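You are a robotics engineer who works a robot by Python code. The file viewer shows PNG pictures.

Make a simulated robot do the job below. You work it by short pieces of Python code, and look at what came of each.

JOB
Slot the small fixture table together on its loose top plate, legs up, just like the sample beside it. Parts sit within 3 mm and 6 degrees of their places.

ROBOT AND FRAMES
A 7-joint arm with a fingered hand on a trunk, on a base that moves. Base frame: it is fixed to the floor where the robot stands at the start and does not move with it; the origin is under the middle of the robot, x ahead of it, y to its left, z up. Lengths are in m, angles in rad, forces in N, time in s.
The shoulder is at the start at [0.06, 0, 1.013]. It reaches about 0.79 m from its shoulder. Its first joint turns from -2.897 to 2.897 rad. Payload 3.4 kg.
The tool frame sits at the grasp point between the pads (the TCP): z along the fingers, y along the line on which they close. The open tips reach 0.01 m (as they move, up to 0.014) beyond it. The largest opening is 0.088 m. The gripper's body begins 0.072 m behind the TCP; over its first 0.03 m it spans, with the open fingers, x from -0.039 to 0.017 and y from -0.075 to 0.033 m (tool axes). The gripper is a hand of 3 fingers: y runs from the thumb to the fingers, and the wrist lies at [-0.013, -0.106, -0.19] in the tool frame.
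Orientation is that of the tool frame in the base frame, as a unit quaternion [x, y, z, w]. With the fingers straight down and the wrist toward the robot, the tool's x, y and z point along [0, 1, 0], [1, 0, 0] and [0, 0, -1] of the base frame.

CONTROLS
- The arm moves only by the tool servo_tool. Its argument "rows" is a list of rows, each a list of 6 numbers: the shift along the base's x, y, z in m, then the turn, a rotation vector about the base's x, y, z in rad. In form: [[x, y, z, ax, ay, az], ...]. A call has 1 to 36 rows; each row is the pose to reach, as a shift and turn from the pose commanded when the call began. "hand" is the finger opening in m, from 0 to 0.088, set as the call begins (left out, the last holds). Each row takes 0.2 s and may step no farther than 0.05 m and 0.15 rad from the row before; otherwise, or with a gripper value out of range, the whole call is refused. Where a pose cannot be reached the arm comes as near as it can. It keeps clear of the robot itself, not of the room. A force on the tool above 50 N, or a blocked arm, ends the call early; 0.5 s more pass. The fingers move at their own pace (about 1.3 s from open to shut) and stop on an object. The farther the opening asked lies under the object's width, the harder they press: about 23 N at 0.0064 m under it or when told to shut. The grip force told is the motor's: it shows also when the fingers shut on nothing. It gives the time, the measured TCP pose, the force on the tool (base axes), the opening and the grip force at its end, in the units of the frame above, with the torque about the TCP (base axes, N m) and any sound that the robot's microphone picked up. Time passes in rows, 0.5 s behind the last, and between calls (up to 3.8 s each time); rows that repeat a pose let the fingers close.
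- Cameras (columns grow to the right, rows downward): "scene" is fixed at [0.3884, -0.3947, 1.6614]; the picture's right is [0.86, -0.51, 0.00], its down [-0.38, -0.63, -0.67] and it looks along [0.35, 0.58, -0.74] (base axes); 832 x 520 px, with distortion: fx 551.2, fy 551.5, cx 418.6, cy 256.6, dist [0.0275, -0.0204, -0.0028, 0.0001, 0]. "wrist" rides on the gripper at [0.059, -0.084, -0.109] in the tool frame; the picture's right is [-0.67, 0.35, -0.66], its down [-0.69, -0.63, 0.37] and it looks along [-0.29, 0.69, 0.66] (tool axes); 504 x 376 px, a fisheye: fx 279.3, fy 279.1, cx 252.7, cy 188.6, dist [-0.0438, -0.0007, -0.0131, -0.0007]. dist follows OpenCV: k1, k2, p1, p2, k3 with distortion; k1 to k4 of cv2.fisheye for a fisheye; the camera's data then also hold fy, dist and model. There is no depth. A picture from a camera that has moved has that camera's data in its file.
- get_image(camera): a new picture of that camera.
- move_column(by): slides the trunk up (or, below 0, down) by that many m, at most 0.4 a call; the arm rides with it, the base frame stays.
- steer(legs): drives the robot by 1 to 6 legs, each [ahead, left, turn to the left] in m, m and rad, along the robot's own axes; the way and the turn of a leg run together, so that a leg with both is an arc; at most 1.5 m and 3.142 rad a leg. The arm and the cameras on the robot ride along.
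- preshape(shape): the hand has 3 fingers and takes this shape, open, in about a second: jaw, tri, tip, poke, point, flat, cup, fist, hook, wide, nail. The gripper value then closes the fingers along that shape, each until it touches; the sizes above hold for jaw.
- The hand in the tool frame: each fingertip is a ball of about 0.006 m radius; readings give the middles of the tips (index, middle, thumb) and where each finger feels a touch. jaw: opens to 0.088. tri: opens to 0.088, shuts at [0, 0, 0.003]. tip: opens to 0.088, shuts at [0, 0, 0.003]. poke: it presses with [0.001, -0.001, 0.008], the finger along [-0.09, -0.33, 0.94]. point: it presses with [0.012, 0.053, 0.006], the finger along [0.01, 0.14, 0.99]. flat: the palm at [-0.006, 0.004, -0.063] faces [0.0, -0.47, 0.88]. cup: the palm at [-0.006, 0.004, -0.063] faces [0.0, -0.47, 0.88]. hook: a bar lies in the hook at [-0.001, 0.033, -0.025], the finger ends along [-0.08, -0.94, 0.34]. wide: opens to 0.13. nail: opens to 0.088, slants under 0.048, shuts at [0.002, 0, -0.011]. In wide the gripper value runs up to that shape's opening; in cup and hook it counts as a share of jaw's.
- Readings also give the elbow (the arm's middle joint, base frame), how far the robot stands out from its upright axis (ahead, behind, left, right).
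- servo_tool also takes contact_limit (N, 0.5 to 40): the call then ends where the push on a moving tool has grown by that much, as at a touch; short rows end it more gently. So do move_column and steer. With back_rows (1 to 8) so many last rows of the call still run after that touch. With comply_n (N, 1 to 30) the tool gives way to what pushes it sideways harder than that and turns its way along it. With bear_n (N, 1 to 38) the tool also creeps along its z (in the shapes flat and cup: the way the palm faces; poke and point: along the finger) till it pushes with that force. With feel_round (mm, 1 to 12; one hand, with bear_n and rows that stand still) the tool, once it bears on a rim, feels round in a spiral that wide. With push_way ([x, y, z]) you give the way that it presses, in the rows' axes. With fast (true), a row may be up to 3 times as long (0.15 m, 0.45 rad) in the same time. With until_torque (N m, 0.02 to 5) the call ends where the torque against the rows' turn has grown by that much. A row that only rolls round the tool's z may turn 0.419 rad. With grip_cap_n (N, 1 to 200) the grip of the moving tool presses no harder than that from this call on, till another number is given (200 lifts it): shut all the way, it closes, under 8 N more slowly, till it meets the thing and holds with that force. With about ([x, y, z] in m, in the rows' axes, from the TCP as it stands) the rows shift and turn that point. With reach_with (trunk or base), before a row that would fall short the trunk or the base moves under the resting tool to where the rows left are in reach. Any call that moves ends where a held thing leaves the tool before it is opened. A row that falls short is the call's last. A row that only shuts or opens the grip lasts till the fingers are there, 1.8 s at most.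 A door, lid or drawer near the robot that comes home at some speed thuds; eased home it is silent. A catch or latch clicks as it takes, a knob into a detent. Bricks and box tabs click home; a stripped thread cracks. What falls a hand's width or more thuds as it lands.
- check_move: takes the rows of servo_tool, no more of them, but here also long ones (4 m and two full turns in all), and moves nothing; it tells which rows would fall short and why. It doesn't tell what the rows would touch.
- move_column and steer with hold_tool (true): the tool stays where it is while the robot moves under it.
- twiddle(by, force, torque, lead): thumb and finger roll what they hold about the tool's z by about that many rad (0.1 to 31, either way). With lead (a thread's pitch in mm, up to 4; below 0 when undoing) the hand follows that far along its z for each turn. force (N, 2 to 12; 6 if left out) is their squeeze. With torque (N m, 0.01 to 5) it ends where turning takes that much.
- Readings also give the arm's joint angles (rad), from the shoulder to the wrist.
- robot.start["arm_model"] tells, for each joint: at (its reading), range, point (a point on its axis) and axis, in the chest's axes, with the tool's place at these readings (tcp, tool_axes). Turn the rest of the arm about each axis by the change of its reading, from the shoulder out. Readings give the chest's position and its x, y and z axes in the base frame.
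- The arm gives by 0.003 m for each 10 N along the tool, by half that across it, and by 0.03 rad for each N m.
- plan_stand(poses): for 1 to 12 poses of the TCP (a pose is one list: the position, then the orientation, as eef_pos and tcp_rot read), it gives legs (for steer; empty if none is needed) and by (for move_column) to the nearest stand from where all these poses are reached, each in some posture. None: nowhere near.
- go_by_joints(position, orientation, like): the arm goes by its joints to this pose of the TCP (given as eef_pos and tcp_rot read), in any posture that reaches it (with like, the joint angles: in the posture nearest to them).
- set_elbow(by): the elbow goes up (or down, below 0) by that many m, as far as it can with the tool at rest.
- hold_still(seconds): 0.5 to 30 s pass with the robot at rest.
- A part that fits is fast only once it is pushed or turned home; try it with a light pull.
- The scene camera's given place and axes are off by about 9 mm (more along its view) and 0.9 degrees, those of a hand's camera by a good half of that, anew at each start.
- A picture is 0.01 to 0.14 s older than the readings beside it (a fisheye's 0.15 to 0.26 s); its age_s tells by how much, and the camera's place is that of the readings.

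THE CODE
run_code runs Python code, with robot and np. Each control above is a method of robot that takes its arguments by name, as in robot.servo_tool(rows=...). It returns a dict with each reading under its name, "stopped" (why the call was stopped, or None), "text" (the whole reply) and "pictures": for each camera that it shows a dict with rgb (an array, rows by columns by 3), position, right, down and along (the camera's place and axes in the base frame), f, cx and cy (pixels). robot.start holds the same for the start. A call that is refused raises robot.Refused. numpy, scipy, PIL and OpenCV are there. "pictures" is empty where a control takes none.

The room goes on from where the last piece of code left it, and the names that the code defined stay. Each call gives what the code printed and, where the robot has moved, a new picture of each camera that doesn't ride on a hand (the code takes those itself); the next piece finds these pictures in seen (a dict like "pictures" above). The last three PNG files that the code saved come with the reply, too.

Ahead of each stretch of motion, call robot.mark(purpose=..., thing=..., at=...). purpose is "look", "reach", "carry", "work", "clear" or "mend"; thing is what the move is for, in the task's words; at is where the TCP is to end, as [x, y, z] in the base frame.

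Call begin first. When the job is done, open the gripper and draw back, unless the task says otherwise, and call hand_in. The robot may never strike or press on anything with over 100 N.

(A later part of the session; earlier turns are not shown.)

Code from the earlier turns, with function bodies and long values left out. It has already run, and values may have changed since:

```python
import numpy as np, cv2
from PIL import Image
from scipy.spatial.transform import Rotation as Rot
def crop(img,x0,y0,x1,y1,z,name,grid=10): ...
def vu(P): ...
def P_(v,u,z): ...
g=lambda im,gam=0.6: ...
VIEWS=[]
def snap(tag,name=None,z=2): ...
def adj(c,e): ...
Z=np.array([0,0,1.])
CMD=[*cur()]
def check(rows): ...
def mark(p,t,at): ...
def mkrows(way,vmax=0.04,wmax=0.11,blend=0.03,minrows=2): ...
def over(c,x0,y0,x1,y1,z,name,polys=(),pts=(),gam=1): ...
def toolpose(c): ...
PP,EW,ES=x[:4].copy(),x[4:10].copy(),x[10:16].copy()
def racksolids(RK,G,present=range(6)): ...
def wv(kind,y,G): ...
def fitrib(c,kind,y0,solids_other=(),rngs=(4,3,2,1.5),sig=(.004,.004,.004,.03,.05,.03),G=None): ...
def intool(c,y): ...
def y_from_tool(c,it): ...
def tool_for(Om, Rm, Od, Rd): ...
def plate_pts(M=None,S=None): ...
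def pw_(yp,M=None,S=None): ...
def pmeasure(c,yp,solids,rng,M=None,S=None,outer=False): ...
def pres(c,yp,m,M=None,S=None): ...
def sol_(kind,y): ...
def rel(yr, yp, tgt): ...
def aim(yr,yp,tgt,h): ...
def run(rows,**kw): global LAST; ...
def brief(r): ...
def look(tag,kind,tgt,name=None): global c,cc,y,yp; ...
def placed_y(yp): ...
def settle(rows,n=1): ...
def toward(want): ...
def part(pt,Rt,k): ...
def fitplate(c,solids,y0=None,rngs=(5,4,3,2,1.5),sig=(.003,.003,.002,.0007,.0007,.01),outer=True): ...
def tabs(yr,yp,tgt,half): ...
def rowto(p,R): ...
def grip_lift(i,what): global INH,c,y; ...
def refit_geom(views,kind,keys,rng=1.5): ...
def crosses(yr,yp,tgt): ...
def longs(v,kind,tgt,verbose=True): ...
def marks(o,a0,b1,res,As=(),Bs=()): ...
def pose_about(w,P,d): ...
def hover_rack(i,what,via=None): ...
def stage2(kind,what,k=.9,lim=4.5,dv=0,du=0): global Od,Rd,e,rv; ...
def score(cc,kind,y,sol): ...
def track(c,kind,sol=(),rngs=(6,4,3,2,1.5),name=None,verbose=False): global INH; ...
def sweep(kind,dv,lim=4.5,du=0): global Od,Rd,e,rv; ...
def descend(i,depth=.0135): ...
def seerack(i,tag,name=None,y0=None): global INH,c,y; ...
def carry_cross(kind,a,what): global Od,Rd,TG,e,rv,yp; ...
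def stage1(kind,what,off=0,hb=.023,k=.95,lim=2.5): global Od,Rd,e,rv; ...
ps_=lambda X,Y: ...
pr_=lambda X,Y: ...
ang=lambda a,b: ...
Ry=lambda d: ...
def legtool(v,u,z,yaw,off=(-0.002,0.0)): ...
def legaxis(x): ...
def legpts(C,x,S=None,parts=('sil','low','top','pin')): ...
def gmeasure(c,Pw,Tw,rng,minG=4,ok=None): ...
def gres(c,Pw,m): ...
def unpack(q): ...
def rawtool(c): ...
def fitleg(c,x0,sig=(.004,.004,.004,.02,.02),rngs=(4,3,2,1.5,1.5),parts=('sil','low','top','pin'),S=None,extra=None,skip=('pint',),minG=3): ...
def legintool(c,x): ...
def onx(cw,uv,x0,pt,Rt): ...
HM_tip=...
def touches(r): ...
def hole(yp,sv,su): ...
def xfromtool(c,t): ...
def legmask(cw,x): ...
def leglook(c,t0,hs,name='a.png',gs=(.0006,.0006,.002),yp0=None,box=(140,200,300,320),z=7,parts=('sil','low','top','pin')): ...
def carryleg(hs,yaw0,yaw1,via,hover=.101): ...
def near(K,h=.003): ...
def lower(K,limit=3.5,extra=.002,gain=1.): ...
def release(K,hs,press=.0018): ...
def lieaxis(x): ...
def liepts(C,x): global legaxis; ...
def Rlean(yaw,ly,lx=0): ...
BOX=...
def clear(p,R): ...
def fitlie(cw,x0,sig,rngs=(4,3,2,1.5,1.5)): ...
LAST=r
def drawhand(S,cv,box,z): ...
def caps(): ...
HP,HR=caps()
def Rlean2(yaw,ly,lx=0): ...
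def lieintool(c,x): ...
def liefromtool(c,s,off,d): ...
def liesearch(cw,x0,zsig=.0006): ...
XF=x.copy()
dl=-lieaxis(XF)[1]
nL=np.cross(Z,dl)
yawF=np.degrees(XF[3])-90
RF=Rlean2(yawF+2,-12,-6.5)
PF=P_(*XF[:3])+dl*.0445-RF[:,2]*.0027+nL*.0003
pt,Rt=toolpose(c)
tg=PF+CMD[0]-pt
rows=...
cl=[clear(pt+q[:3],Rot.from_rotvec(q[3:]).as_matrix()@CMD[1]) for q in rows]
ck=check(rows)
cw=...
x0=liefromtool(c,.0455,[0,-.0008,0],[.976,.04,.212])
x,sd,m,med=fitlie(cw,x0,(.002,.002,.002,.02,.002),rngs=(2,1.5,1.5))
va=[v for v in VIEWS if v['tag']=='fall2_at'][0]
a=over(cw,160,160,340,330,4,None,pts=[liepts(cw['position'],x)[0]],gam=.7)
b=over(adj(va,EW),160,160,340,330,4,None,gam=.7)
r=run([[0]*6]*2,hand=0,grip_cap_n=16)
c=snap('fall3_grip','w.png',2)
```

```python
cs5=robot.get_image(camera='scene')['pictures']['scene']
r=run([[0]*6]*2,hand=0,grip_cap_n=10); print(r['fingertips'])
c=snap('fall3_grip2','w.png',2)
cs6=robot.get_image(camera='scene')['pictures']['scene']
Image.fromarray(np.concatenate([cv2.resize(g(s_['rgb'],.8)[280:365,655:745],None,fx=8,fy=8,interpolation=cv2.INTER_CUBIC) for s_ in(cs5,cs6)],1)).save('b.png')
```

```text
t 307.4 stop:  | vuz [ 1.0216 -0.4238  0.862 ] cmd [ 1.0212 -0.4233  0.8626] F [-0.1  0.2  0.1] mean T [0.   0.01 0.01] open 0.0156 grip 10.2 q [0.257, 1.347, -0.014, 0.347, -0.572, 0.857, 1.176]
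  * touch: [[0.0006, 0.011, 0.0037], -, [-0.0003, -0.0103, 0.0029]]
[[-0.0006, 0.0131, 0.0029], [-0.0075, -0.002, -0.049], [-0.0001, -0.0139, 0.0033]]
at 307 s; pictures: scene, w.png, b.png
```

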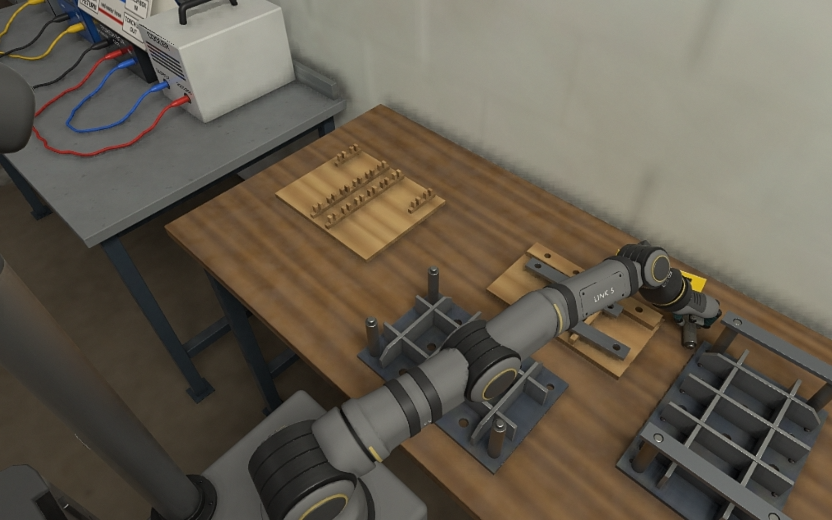

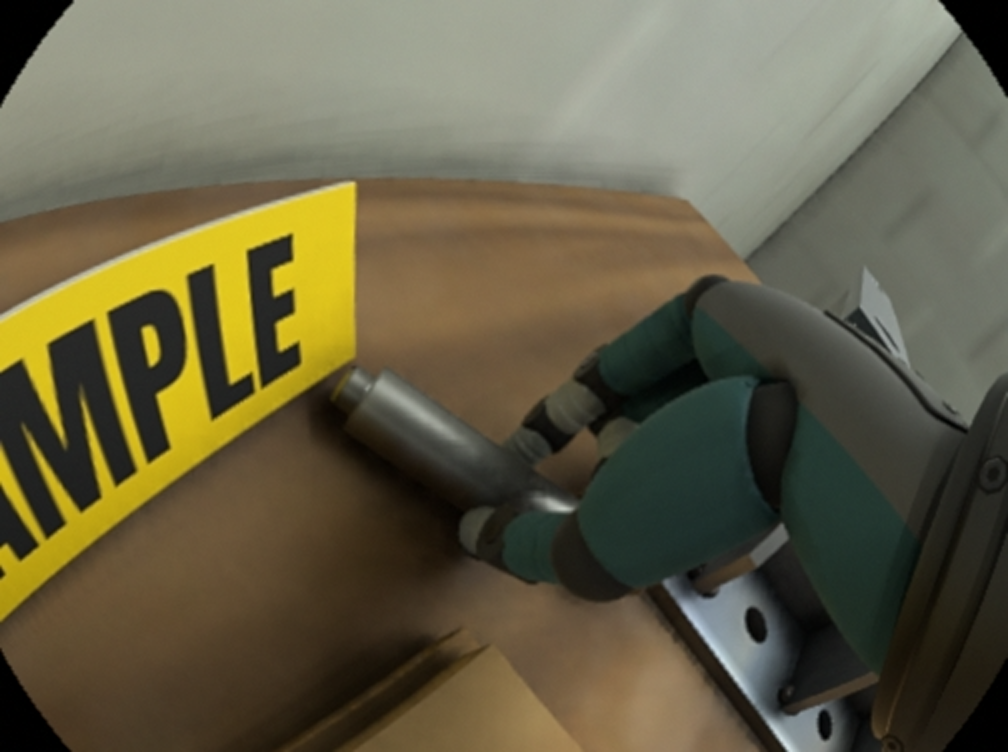

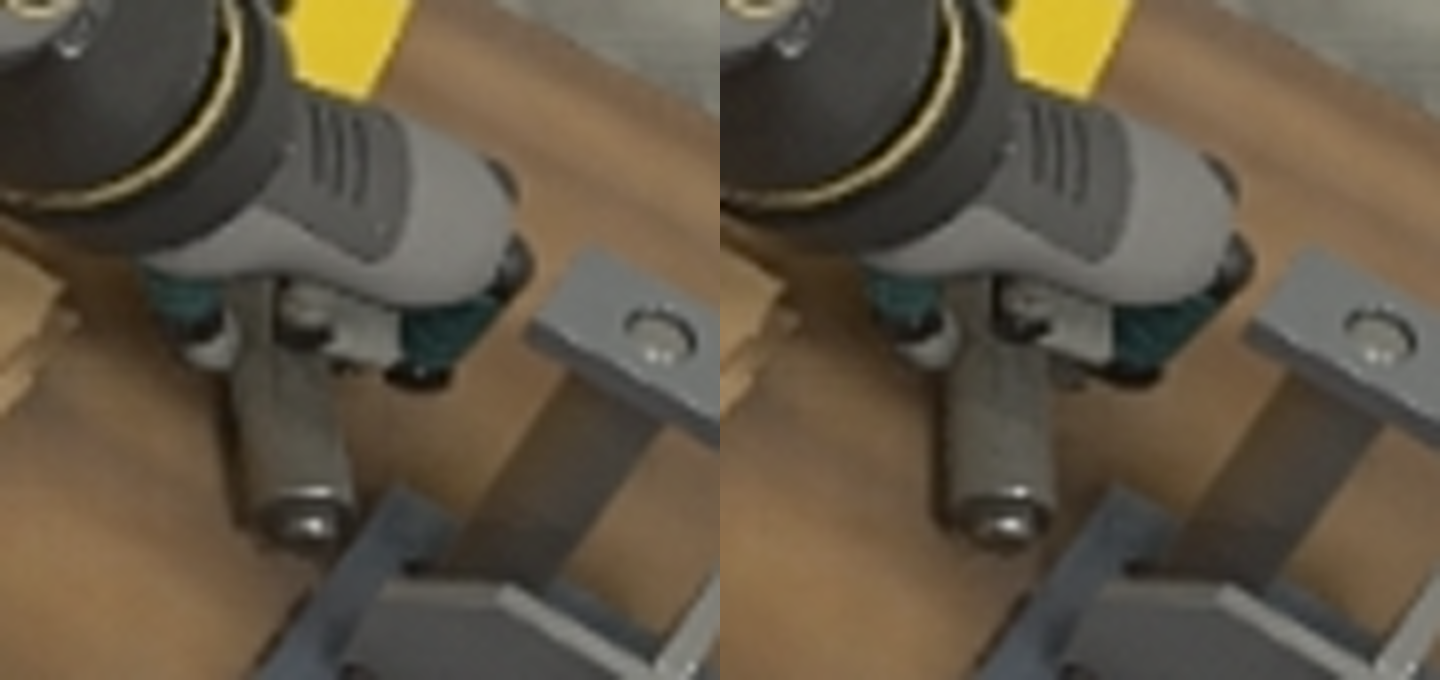

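```python
p0=CMD[0].copy()
r=run([[*(Z*h+nL*o-dl*b),0,0,0] for h,o,b in((.001,0,0),(.003,.0004,.0003),(.006,.002,.001),(.010,.005,.002),(.010,.005,.002))]); print(r['fingertips'])
c=snap('fall3_lift','w.png',2)
vb=[v for v in VIEWS if v['tag']=='fall3_grip2'][0]
Image.fromarray(np.concatenate([over(adj(v_,EW),160,160,340,330,4,None,gam=.7) for v_ in(vb,c)],1)).save('a.png')
```

```text
t 308.9 stop:  | vuz [ 1.0191 -0.4202  0.8724] cmd [ 1.0173 -0.4196  0.8726] F [-0.1 -1.3 -2.1]  T [-0.01  0.03  0.03] open 0.0162 grip 9.8 q [0.246, 1.25, -0.03, 0.496, -0.583, 0.815, 1.215]
  * touch: [[0.0013, 0.0098, 0.0031], -, [0.0008, -0.0098, 0.0033]]
[[0.0019, 0.0133, 0.0032], [-0.0075, -0.002, -0.049], [0.0013, -0.0141, 0.0023]]
at 309 s; pictures: scene, w.png, a.png
```

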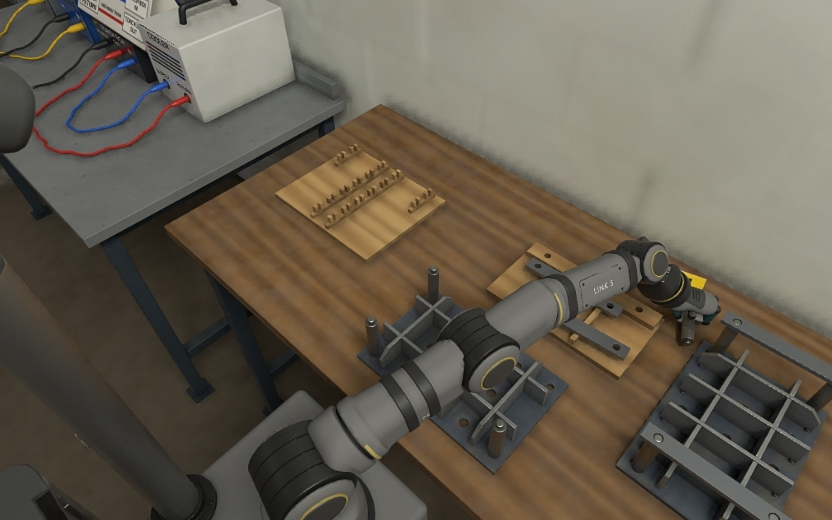

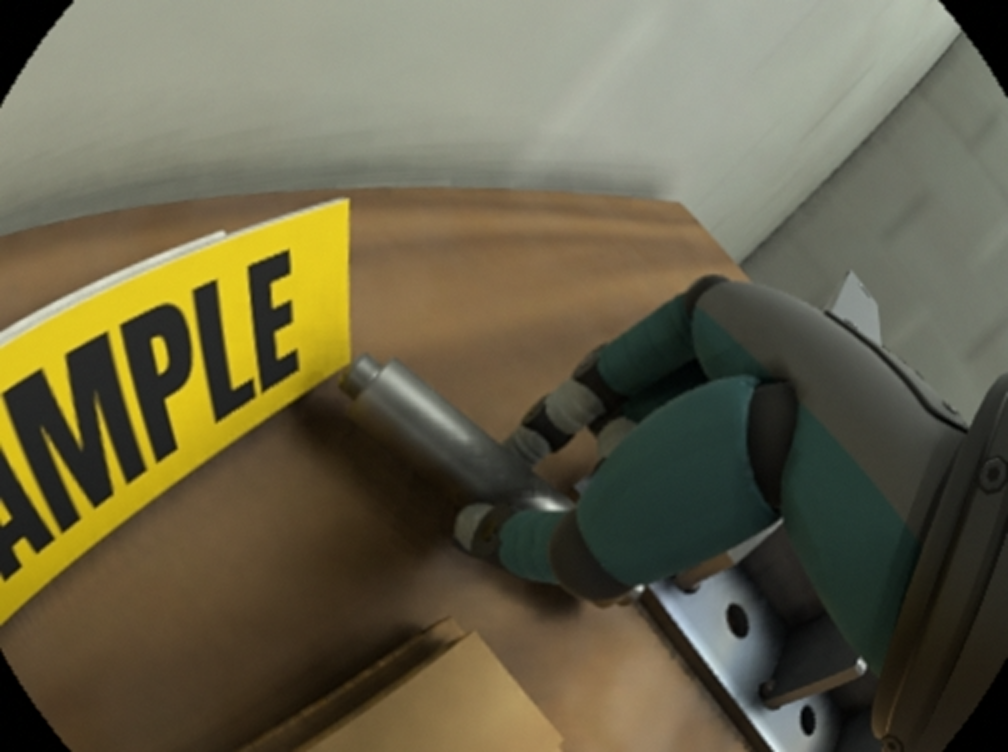

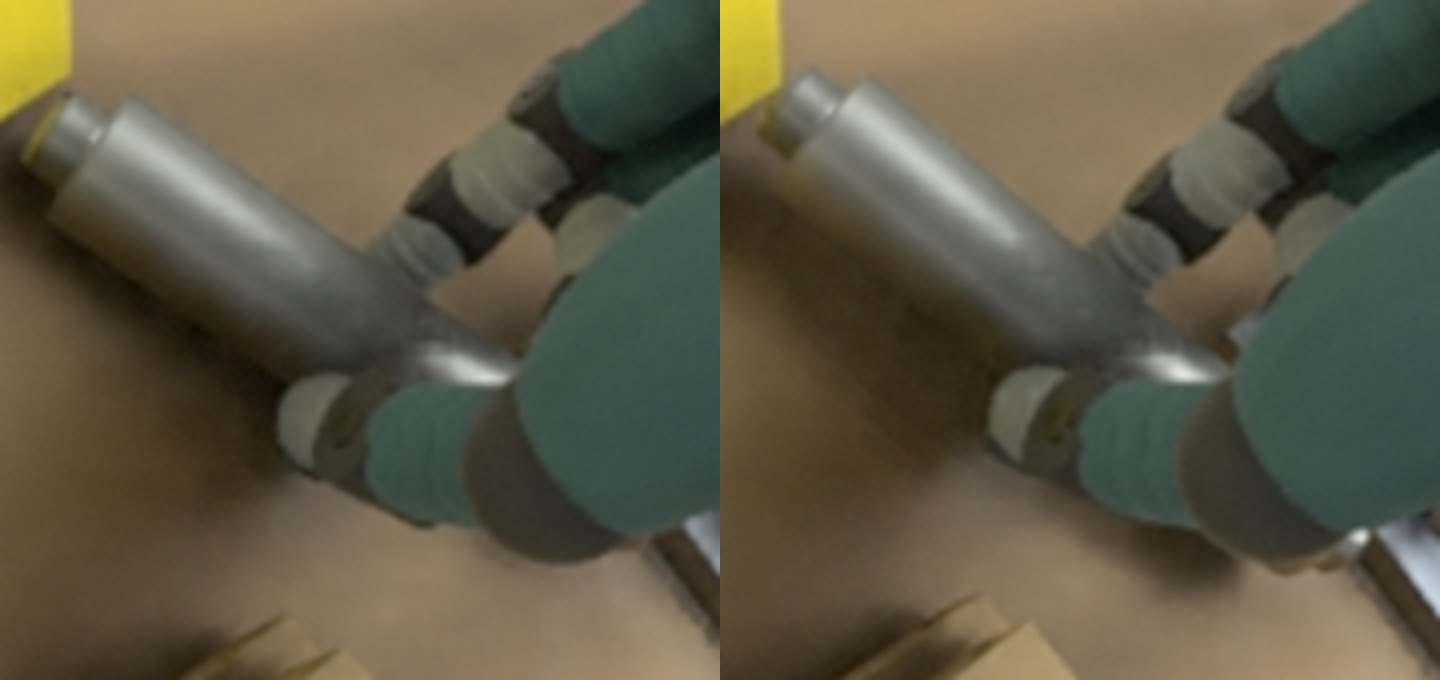

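```python
r=run([[*(Z*h+nL*o-dl*b),0,0,0] for h,o,b in((.005,.004,.001),(.013,.012,.003),(.023,.023,.006),(.030,.031,.008))]); print(r['fingertips'])
c=snap('fall3_lift2','w.png',2)
vb=[v for v in VIEWS if v['tag']=='fall3_lift'][0]
Image.fromarray(np.concatenate([over(adj(v_,EW),160,160,340,330,4,None,gam=.7) for v_ in(vb,c)],1)).save('a.png')
cs6=robot.get_image(camera='scene')['pictures']['scene']; crop(g(cs6['rgb'],.8),620,240,740,360,8,'b.png')
```

```text
t 310.4 stop:  | vuz [ 0.9981 -0.3957  0.902 ] cmd [ 0.9973 -0.3947  0.9026] F [ 0.   0.5 -3. ]  T [ 0.02  0.   -0.01] open 0.0163 grip 9.9 q [0.182, 0.993, -0.08, 0.86, -0.614, 0.74, 1.325]
  * touch: [[0.0005, 0.0101, 0.0037], -, [-0.0005, -0.0102, 0.0028]]
[[0.0019, 0.0133, 0.0032], [-0.0075, -0.002, -0.049], [0.0013, -0.0141, 0.0023]]
at 310 s; pictures: scene, w.png, a.png, b.png
```

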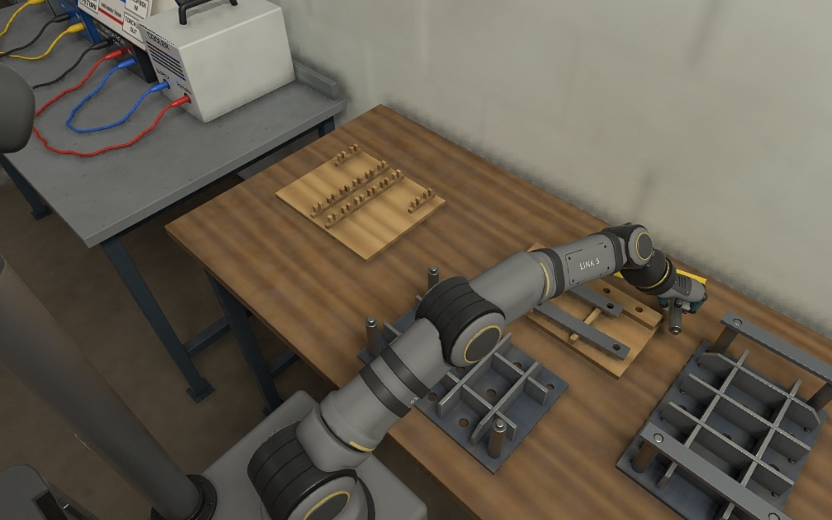

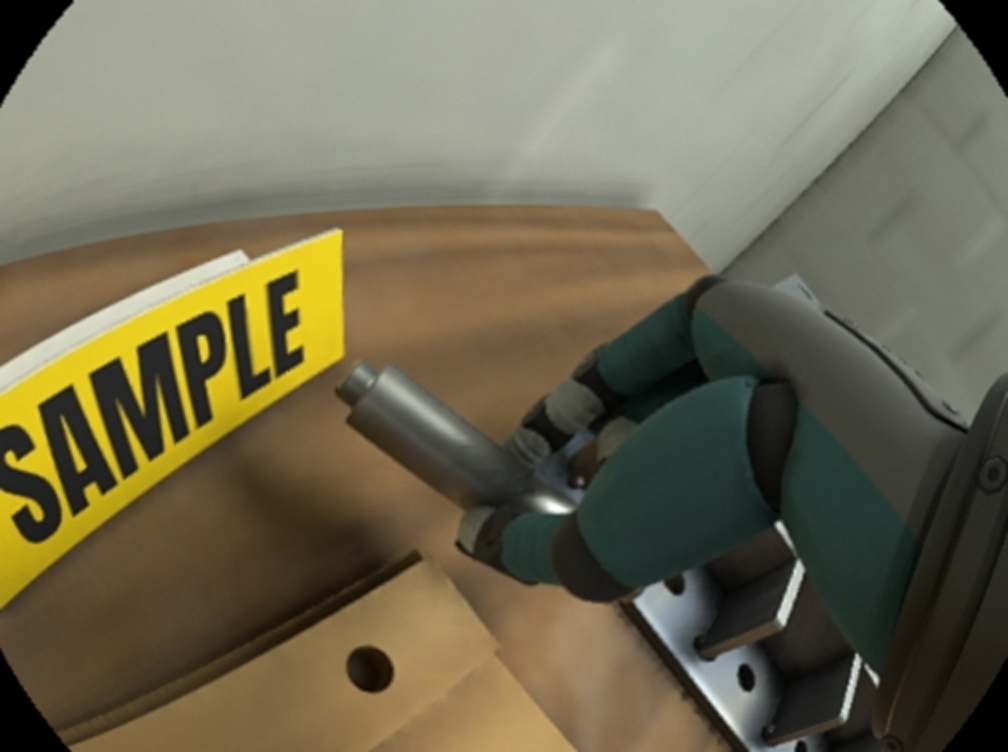

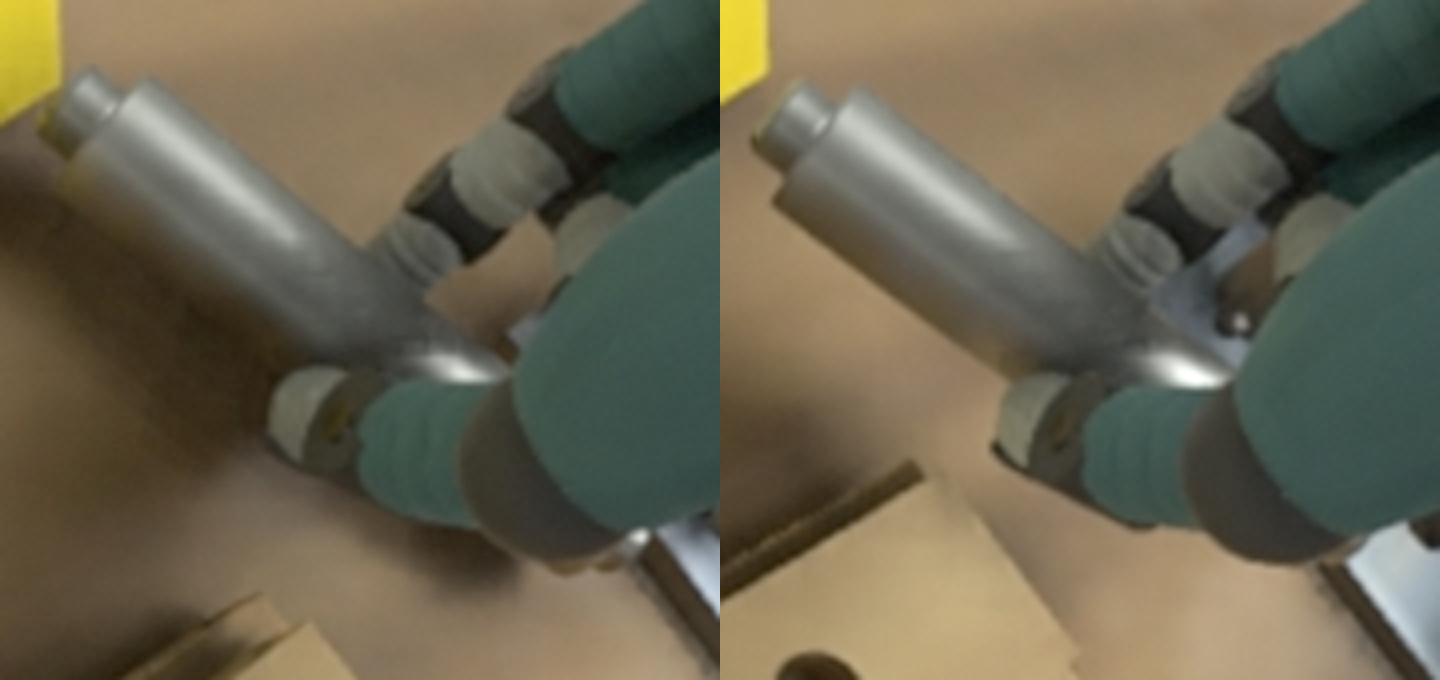

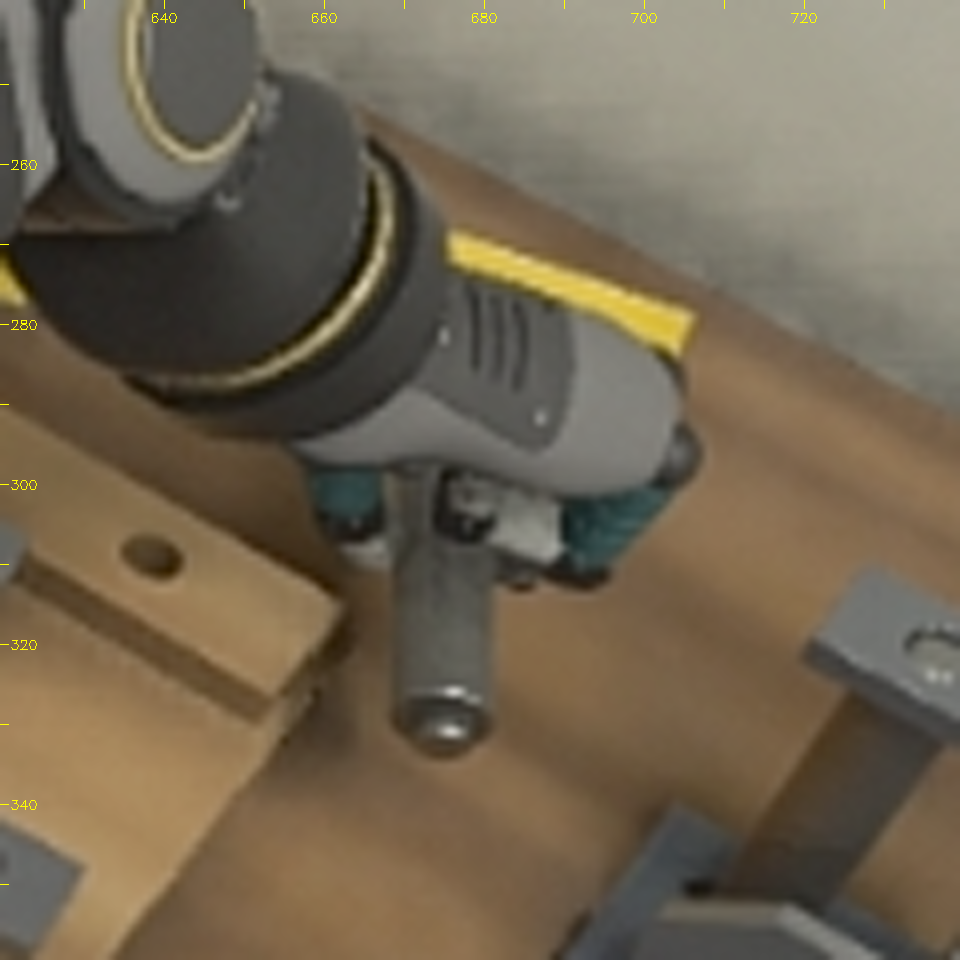

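```python
YS=15; PS_=P_(.905,.035,.8635); mark('mend','fallen leg',PS_)
rows=mkrows([(P_(.975,-.35,.922),Rlean2(-55,-12,-5)),(P_(.945,-.24,.925),Rlean2(-30,-12,-2)),(P_(.92,-.09,.925),Rlean2(3,-12,0)),(PS_+Z*.05,Rlean2(YS,-12,0)),(PS_+Z*.009,Rlean2(YS,-12,0))],vmax=.032,blend=.03); print(len(rows))
cl=[clear(CMD[0]+q[:3],Rot.from_rotvec(q[3:]).as_matrix()@CMD[1]) for q in rows]; print({k:round(min(c_[k] for c_ in cl)*1000) for k in BOX if min(c_[k] for c_ in cl)<.03})
r=run(rows); print(r['fingertips'])
if r['stopped'] is None:
    r=run([[0,0,-z,0,0,0] for z in(.003,.0055,.0075,.009,.010,.010)],contact_limit=2.5); print(r['fingertips'])
c=snap('fall_down','w.png',2)
```

```text
18
{'strip': 19, 'table': 11, 'bar1': 25}
t 314.5 stop:  | vuz [0.9046 0.035  0.8727] cmd [0.905  0.035  0.8725] F [-0.2 -0.9 -1.7]  T [ 0.01 -0.    0.03] open 0.0163 grip 10.0 q [0.091, 0.794, 0.586, 1.405, -0.564, 0.405, 0.478]
  * touch: [[0.0014, 0.0103, 0.0034], -, [0.0, -0.0099, 0.0022]]
[[0.0019, 0.0133, 0.0032], [-0.0075, -0.002, -0.049], [0.0002, -0.0143, 0.0016]]
t 316.4 stop: stopped in row 6: the force on the tool changed by as much as was aske | vuz [0.906  0.0354 0.8636] cmd [0.905  0.035  0.8636] F [ 0.2 -0.1  0.3]  T [-0.01 -0.02  0.01] open 0.0166 grip 10.2 q [0.077, 0.812, 0.567, 1.405, -0.571, 0.386, 0.487]
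  * touch: [[0.0007, 0.0097, 0.0023], -, [0.0001, -0.0099, 0.0012]]
[[0.0019, 0.0133, 0.0032], [-0.0075, -0.002, -0.049], [0.0002, -0.0143, 0.0016]]
at 316 s; pictures: scene, w.png
```

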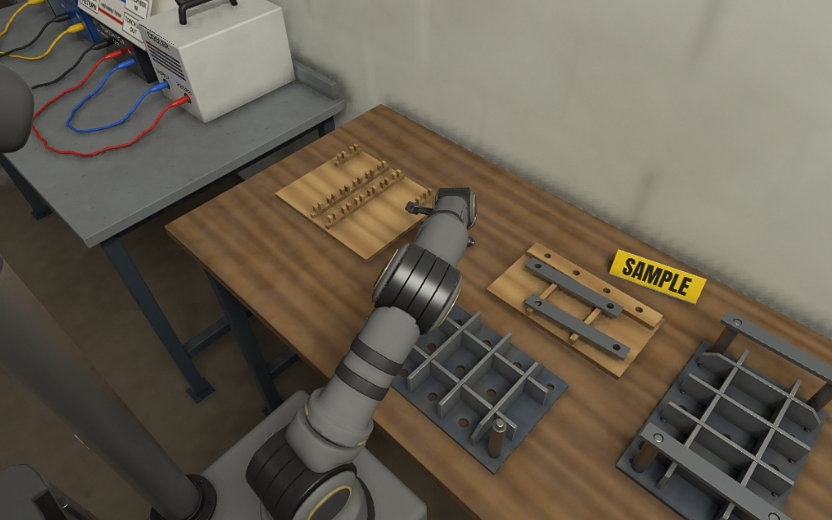

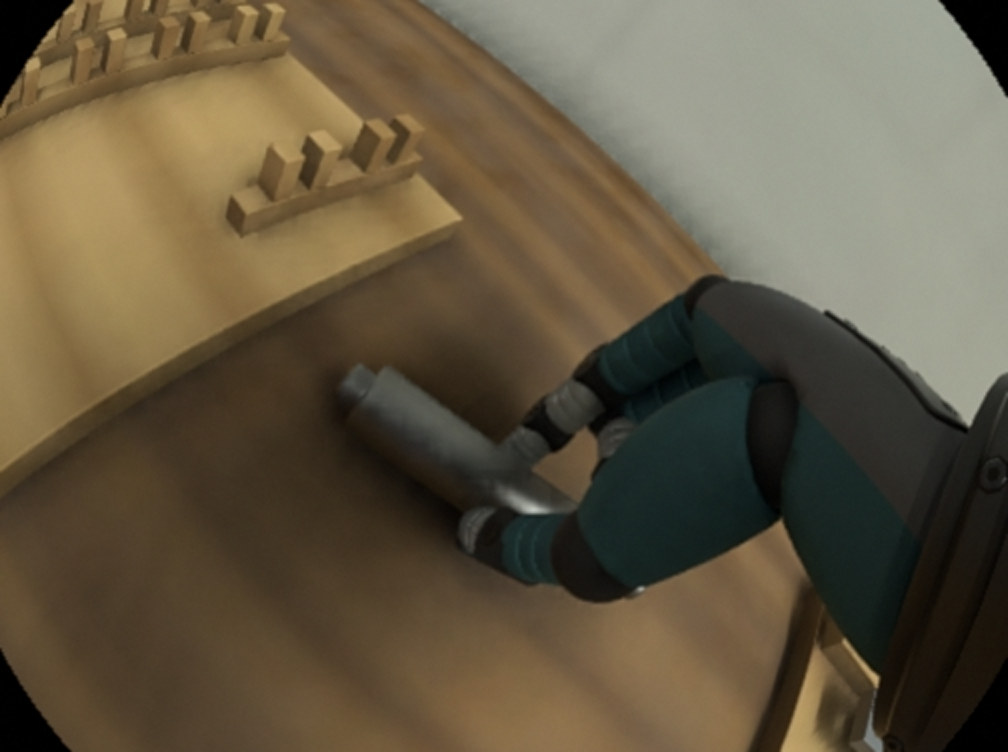

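```python
cw=adj(c,EW); cw['mask']=HM_tip
x0=liefromtool(c,.045,[0,-.0005,0],[.977,0.0,.21]); x,sd,m,med=fitlie(cw,x0,(.002,.002,.0005,.04,.002),rngs=(3,2,1.5,1.5)); print(np.round(x,4),np.degrees(x[3]),round(med,2)); print(*lieintool(c,x)); print(vu(toolpose(c)[0]))
over(cw,160,160,340,330,5,'a.png',pts=[liepts(cw['position'],x)[0]],gam=.6)
XF=x.copy(); XF[4]=0; dl=-lieaxis(XF)[1]; yawF=np.degrees(XF[3])-90
BOX['board']=([.835,-.387,.85],[.998,-.104,.861]); BOX['strip']=([.959,-.381,.85],[.995,-.106,.875]); BOX['bar1']=([.918,-.326,.87],[.957,-.132,.885])
for lam in(45,50,55,60):
    R=Rlean2(yawF,-lam); p=P_(*XF[:3])+dl*.009-R[:,2]*.0027; cl=clear(p,R); print(lam,{k:round(cl[k]*1000,1) for k in BOX if cl[k]<.03})
    W=np.array([vu(q) for q in p+HP@R.T]); k=np.argsort(W[:,2]-HR)[:4]; print('   ',np.round(HP[k],3).tolist(),np.round((W[k,2]-HR[k]-.8513)*1000,1))
    check([rowto(p,R)])
```

```text
[ 0.9156 -0.0058  0.8609  1.8219 -0.0035] 104.38967355183749 0.19
pinch at s=44.2 mm; axis - pinch (tool)  [-0.  -0.7  0.2] dir [0.978 0.011 0.21 ]
[0.9054 0.0367 0.8636]
45 {'table': np.float64(2.4), 'bar1': np.float64(28.5)}
    [[0.0, 0.02, 0.003], [0.0, -0.022, 0.003], [0.0, 0.021, 0.001], [0.0, -0.023, 0.001]] [2.4 2.4 3.6 4. ]
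check: every row is in reach | fingertips at the last pose, as now bent (base frame): [[0.892, 0.25, 0.861], [0.899, 0.206, 0.892], [0.869, 0.235, 0.861]]
50 {'bar2': np.float64(29.1), 'table': np.float64(2.4), 'bar1': np.float64(18.3)}
    [[0.0, 0.02, 0.003], [0.0, -0.022, 0.003], [0.0, 0.021, 0.001], [0.0, -0.023, 0.001]] [2.4 2.4 3.5 3.9]
check: every row is in reach | fingertips at the last pose, as now bent (base frame): [[0.892, 0.25, 0.861], [0.901, 0.203, 0.888], [0.869, 0.235, 0.861]]
55 {'board': np.float64(20.5), 'strip': np.float64(29.2), 'bar2': np.float64(15.0), 'table': np.float64(2.4), 'bar1': np.float64(8.5)}
    [[0.0, 0.02, 0.003], [0.0, -0.022, 0.003], [-0.012, 0.029, -0.019], [-0.012, 0.029, -0.019]] [2.4 2.4 3.2 3.2]
check: every row is in reach | fingertips at the last pose, as now bent (base frame): [[0.892, 0.25, 0.861], [0.902, 0.201, 0.884], [0.869, 0.235, 0.861]]
60 {'board': np.float64(10.5), 'strip': np.float64(24.3), 'bar2': np.float64(0.8), 'table': np.float64(1.1), 'bar1': np.float64(-0.7)}
    [[-0.012, 0.029, -0.019], [-0.012, 0.029, -0.019], [-0.012, 0.025, -0.02], [0.0, 0.02, 0.003]] [1.1 1.1 1.9 2.5]
check: every row is in reach | fingertips at the last pose, as now bent (base frame): [[0.892, 0.25, 0.861], [0.903, 0.2, 0.88], [0.869, 0.235, 0.861]]
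at 316 s; pictures: scene, a.png
```

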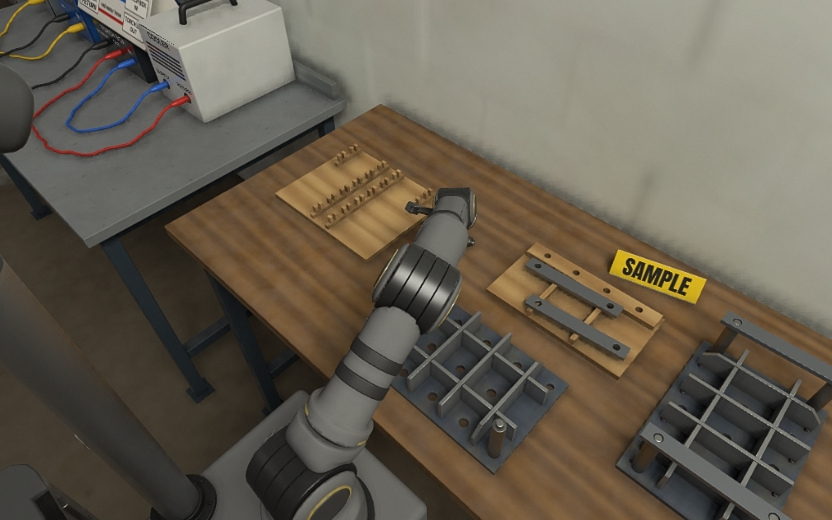

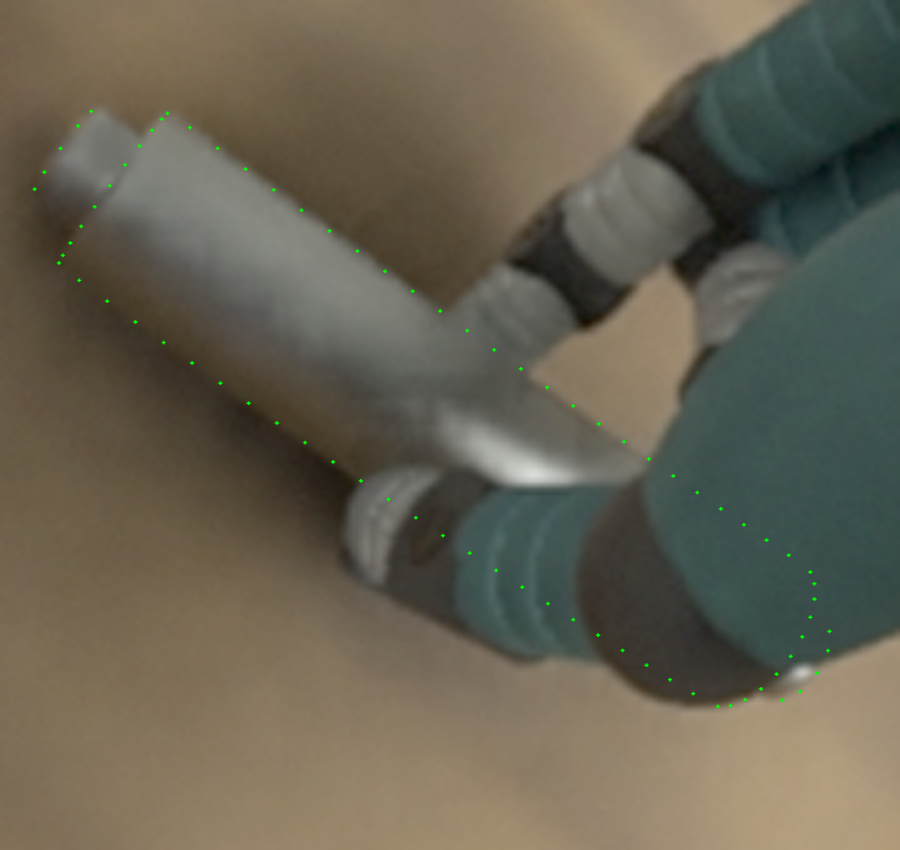

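```python
pt,Rt=toolpose(c); dP=CMD[0]-pt; T0_=P_(*XF[:3]); T0_[2]=(pt+Rt[:,2]*.0027)[2]
def pz(s,lam,h=0):
    R=Rlean2(yawF,-lam); return T0_+dl*s+Z*h-R[:,2]*.0027+dP,R
mark('mend','fallen leg',pz(.009,52)[0])
r=run([[0]*6],hand=.028)
rows=np.array([rowto(*pz(*a)) for a in((.041,13,.001),(.033,15,.002),(.024,19,.002),(.016,24,.002),(.011,30,.002),(.0092,37,.0015),(.009,44,.001),(.009,49,.0005),(.009,52,0),(.009,52,0),(.009,52,0))])
r=run(rows,contact_limit=4); print(r['fingertips'])
c=snap('fall4_at','w.png',2); cw=adj(c,EW); cw['mask']=[[(224,272),(230,260),(250,260),(285,260),(286,246),(280,235),(290,222),(330,200),(330,320),(260,305),(224,285)]]
over(cw,90,190,330,350,5,'a.png',pts=[liepts(cw['position'],XF)[0]],gam=.6)
```

```text
t 318.1 stop:  | vuz [0.906  0.035  0.8634] cmd [0.905  0.035  0.8636] F [-0.2 -0.1 -0.4] mean T [ 0.01  0.01 -0.02] open 0.0278 grip 0.0 q [0.079, 0.812, 0.569, 1.407, -0.569, 0.384, 0.485]
t 320.9 stop:  | vuz [ 0.9155 -0.0017  0.8603] cmd [ 0.9135 -0.0008  0.8626] F [-0.1  0.   0.2] mean T [ 0.01 -0.01 -0.03] open 0.0279 grip 0.0 q [0.66, 1.375, 1.204, 1.335, -0.278, 0.459, -0.059]
[[0.0016, 0.0203, 0.0027], [-0.0066, -0.0033, -0.04], [-0.0003, -0.0206, 0.0023]]
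at 321 s; pictures: scene, w.png, a.png
```

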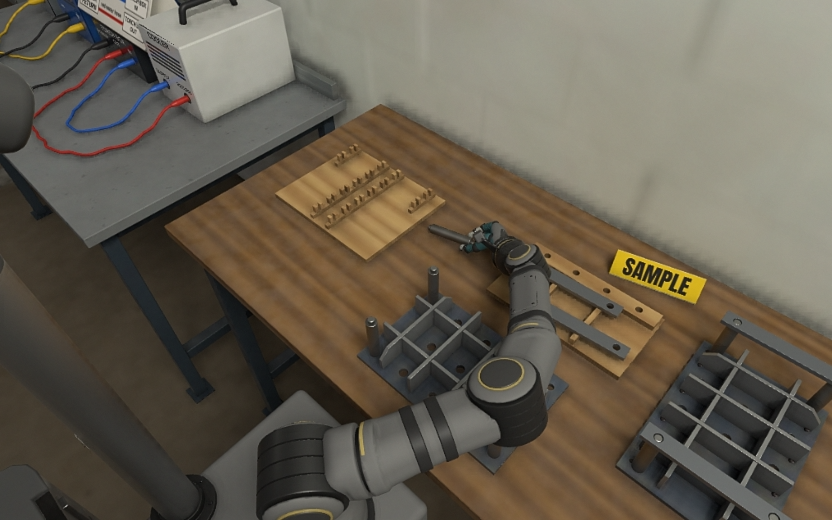

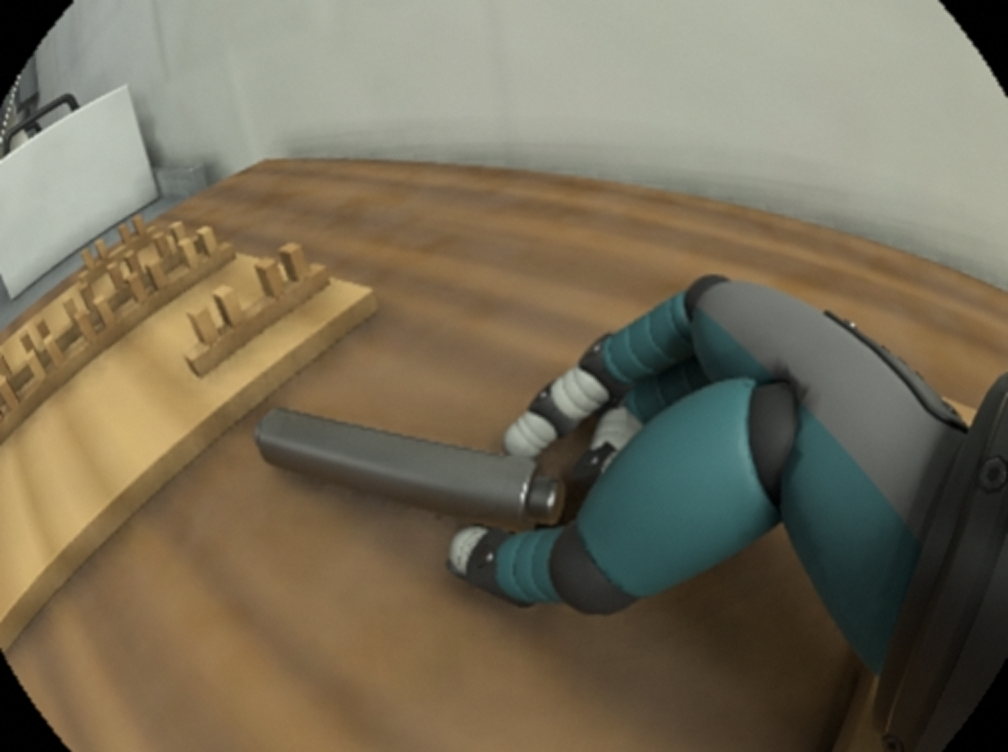

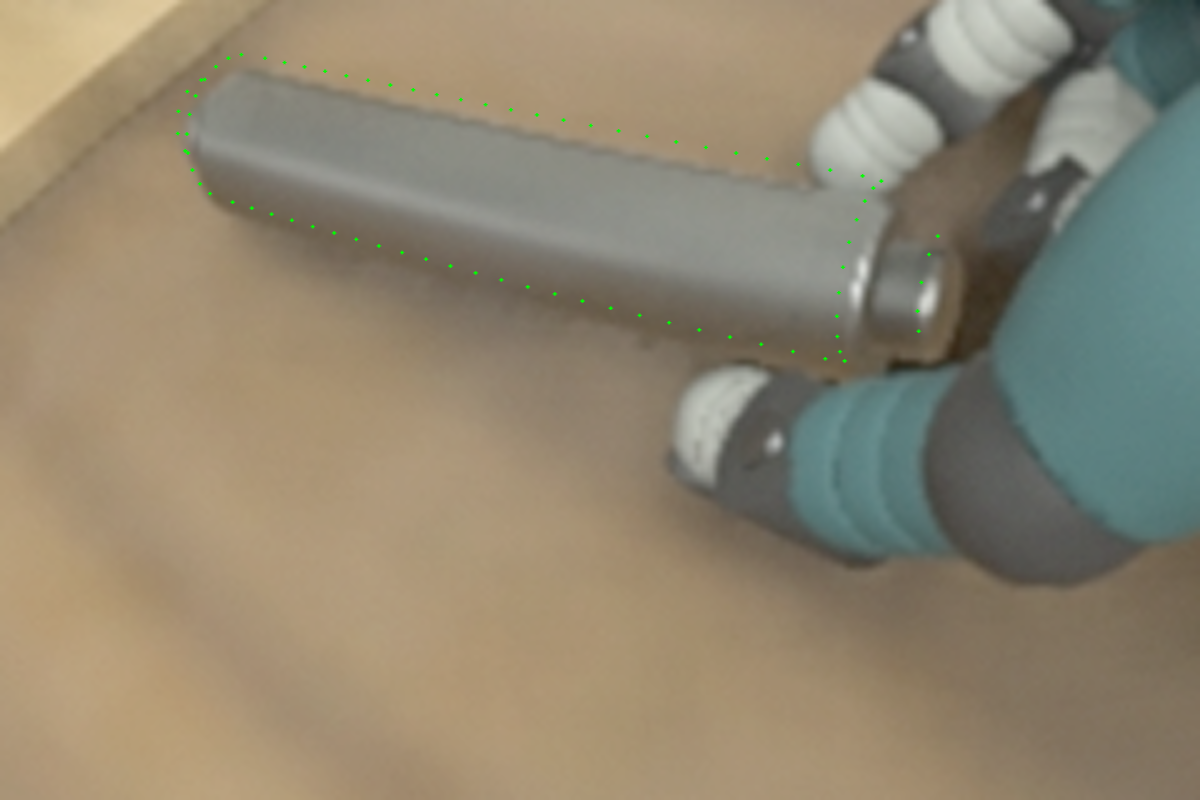

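```python
print('elbow',vu(np.array(LAST['elbow'])))
for sz in(.003,.0006):
    x,sd,m,med=fitlie(cw,XF+[-.001,-.001,-.0005,0,0],(.003,.003,sz,.03,.002),rngs=(4,3,2,1.5,1.5)); print(np.round(x,4),np.round(sd,4),np.degrees(x[3]),round(med,2)); print(*lieintool(c,x))
    if sz>.001: xa=x
print(vu(toolpose(c)[0]))
over(cw,115,190,305,290,7,'a.png',pts=[liepts(cw['position'],xa)[0]],gam=.7)
cs6=robot.get_image(camera='scene')['pictures']['scene']; crop(g(cs6['rgb'],.8),415,205,525,275,10,'b.png'); crop(g(cs6['rgb'],.8),440,330,590,490,6,'c.png')
```

```text
elbow [ 0.5859 -0.3232  1.0531]
[ 0.9146 -0.0073  0.8591  1.8152  0.0003] [0.0003 0.0003 0.0004 0.0029 0.0019] 104.00081936015579 0.19
pinch at s=8.5 mm; axis - pinch (tool)  [ 1.1 -1.2 -0.9] dir [0.619 0.007 0.785]
[ 0.9143 -0.0076  0.8596  1.8131 -0.0006] [0.0003 0.0002 0.0003 0.0027 0.0018] 103.88162320875287 0.21
pinch at s=8.7 mm; axis - pinch (tool)  [ 1.5 -1.6 -1.1] dir [0.618 0.009 0.786]
[ 0.9143 -0.0009  0.8594]
at 321 s; pictures: a.png, b.png, c.png
```

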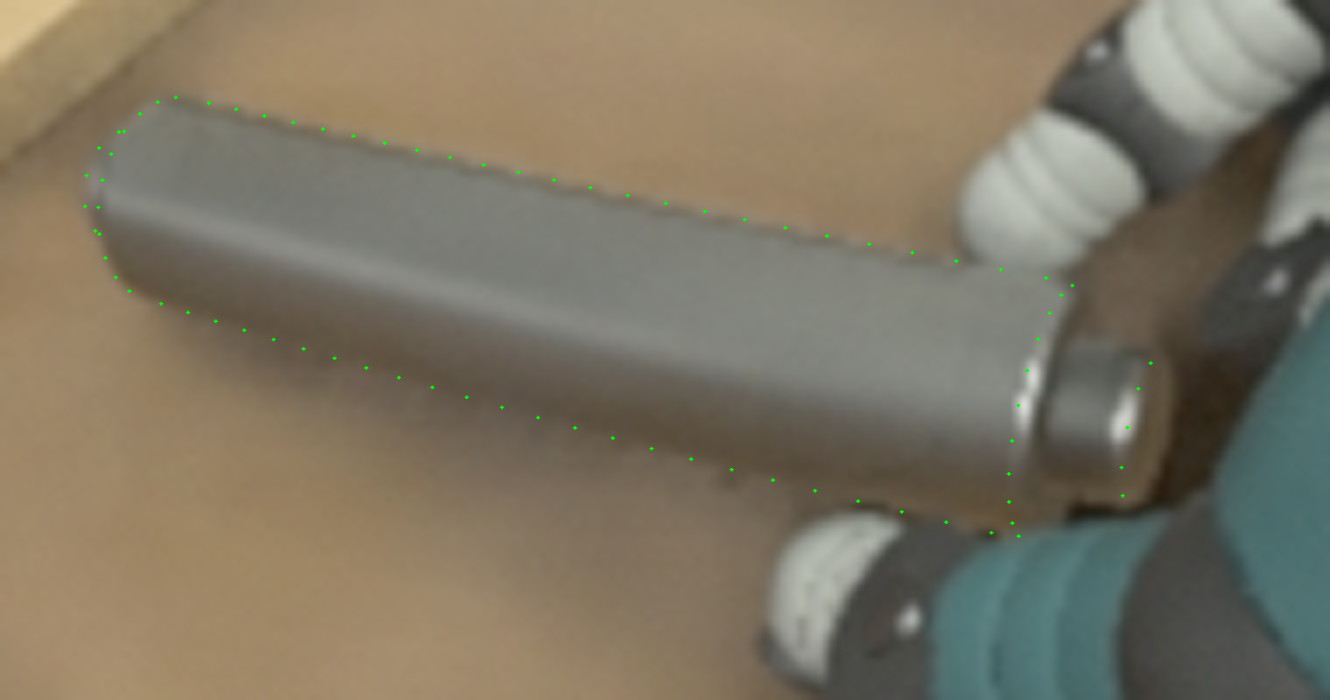

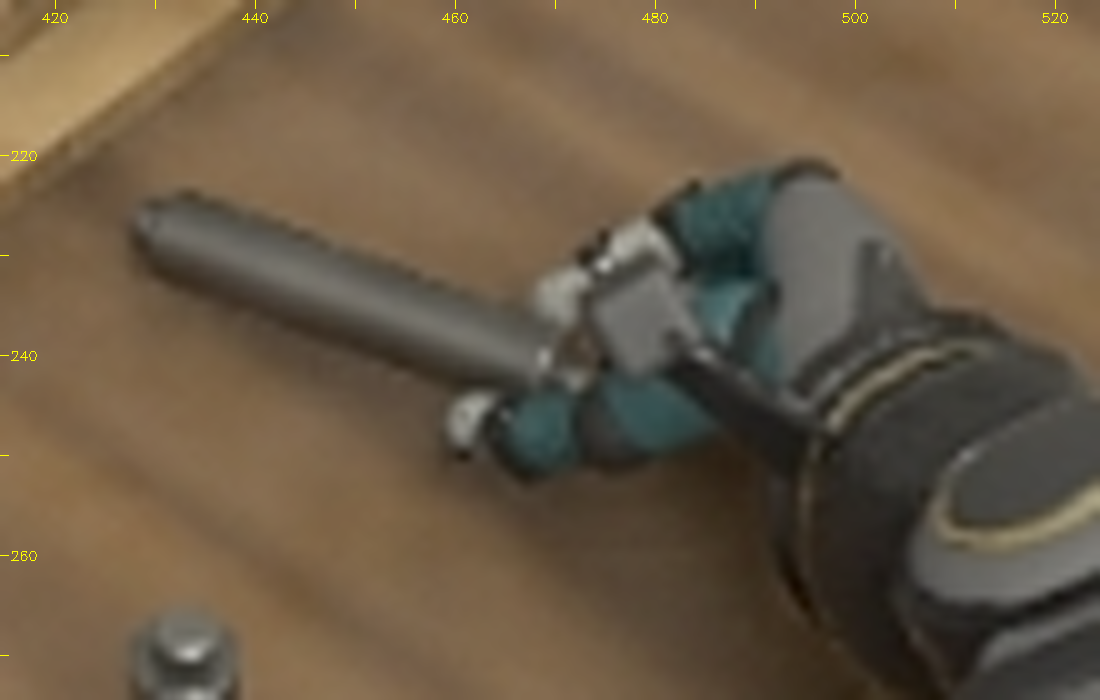

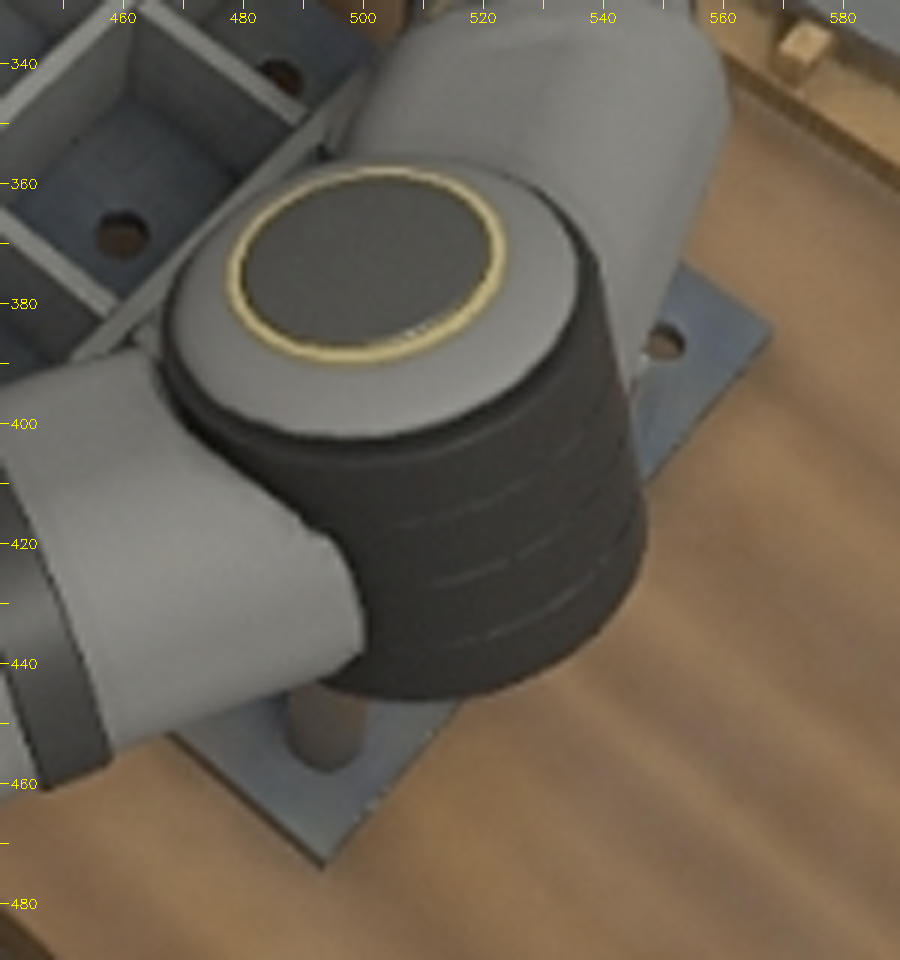

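```python
d=Z*.0007+dl*.001-CMD[1][:,1]*.0006
r=run([[*d,0,0,0]])
r=run([[0]*6]*2,hand=0,grip_cap_n=8.5); print(r['fingertips'])
c=snap('fall4_grip','w.png',2); cw=adj(c,EW); cw['mask']=HM_tip
x0=liefromtool(c,.009,[.0005,-.0005,-.0005],[.619,.005,.785])
x,sd,m,med=fitlie(cw,x0,(.003,.003,.003,.05,.002),rngs=(4,3,2,1.5,1.5)); print(np.round(x,4),np.round(sd,4),np.degrees(x[3]),round(med,2)); print(*lieintool(c,x))
over(cw,115,190,305,290,7,'a.png',pts=[liepts(cw['position'],x)[0]],gam=.7)
```

```text
t 321.4 stop:  | vuz [0.9135 0.0007 0.8611] cmd [0.9126 0.     0.8633] F [ 0.6 -0.5  0.6]  T [ 0.01  0.01 -0.02] open 0.0279 grip 0.1 q [0.66, 1.372, 1.203, 1.339, -0.278, 0.456, -0.058]
t 322.9 stop:  | vuz [0.9135 0.0008 0.8609] cmd [0.9126 0.     0.8633] F [ 0.3 -0.  -0.1] mean T [ 0.04  0.01 -0.01] open 0.0155 grip 8.0 q [0.66, 1.372, 1.203, 1.34, -0.278, 0.454, -0.058]
  * touch: [[0.0006, 0.01, 0.0026], -, [0.0004, -0.0109, 0.0022]]
[[0.0014, 0.0125, 0.0027], [-0.0073, -0.004, -0.0455], [0.0008, -0.0156, 0.0025]]
[ 0.9129 -0.0074  0.8601  1.8177  0.001 ] [0.0003 0.0002 0.0003 0.0026 0.0019] 104.14641669758007 0.19
pinch at s=10.0 mm; axis - pinch (tool)  [ 0.9 -1.9 -0.7] dir [0.62  0.005 0.785]
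at 323 s; pictures: scene, w.png, a.png
```

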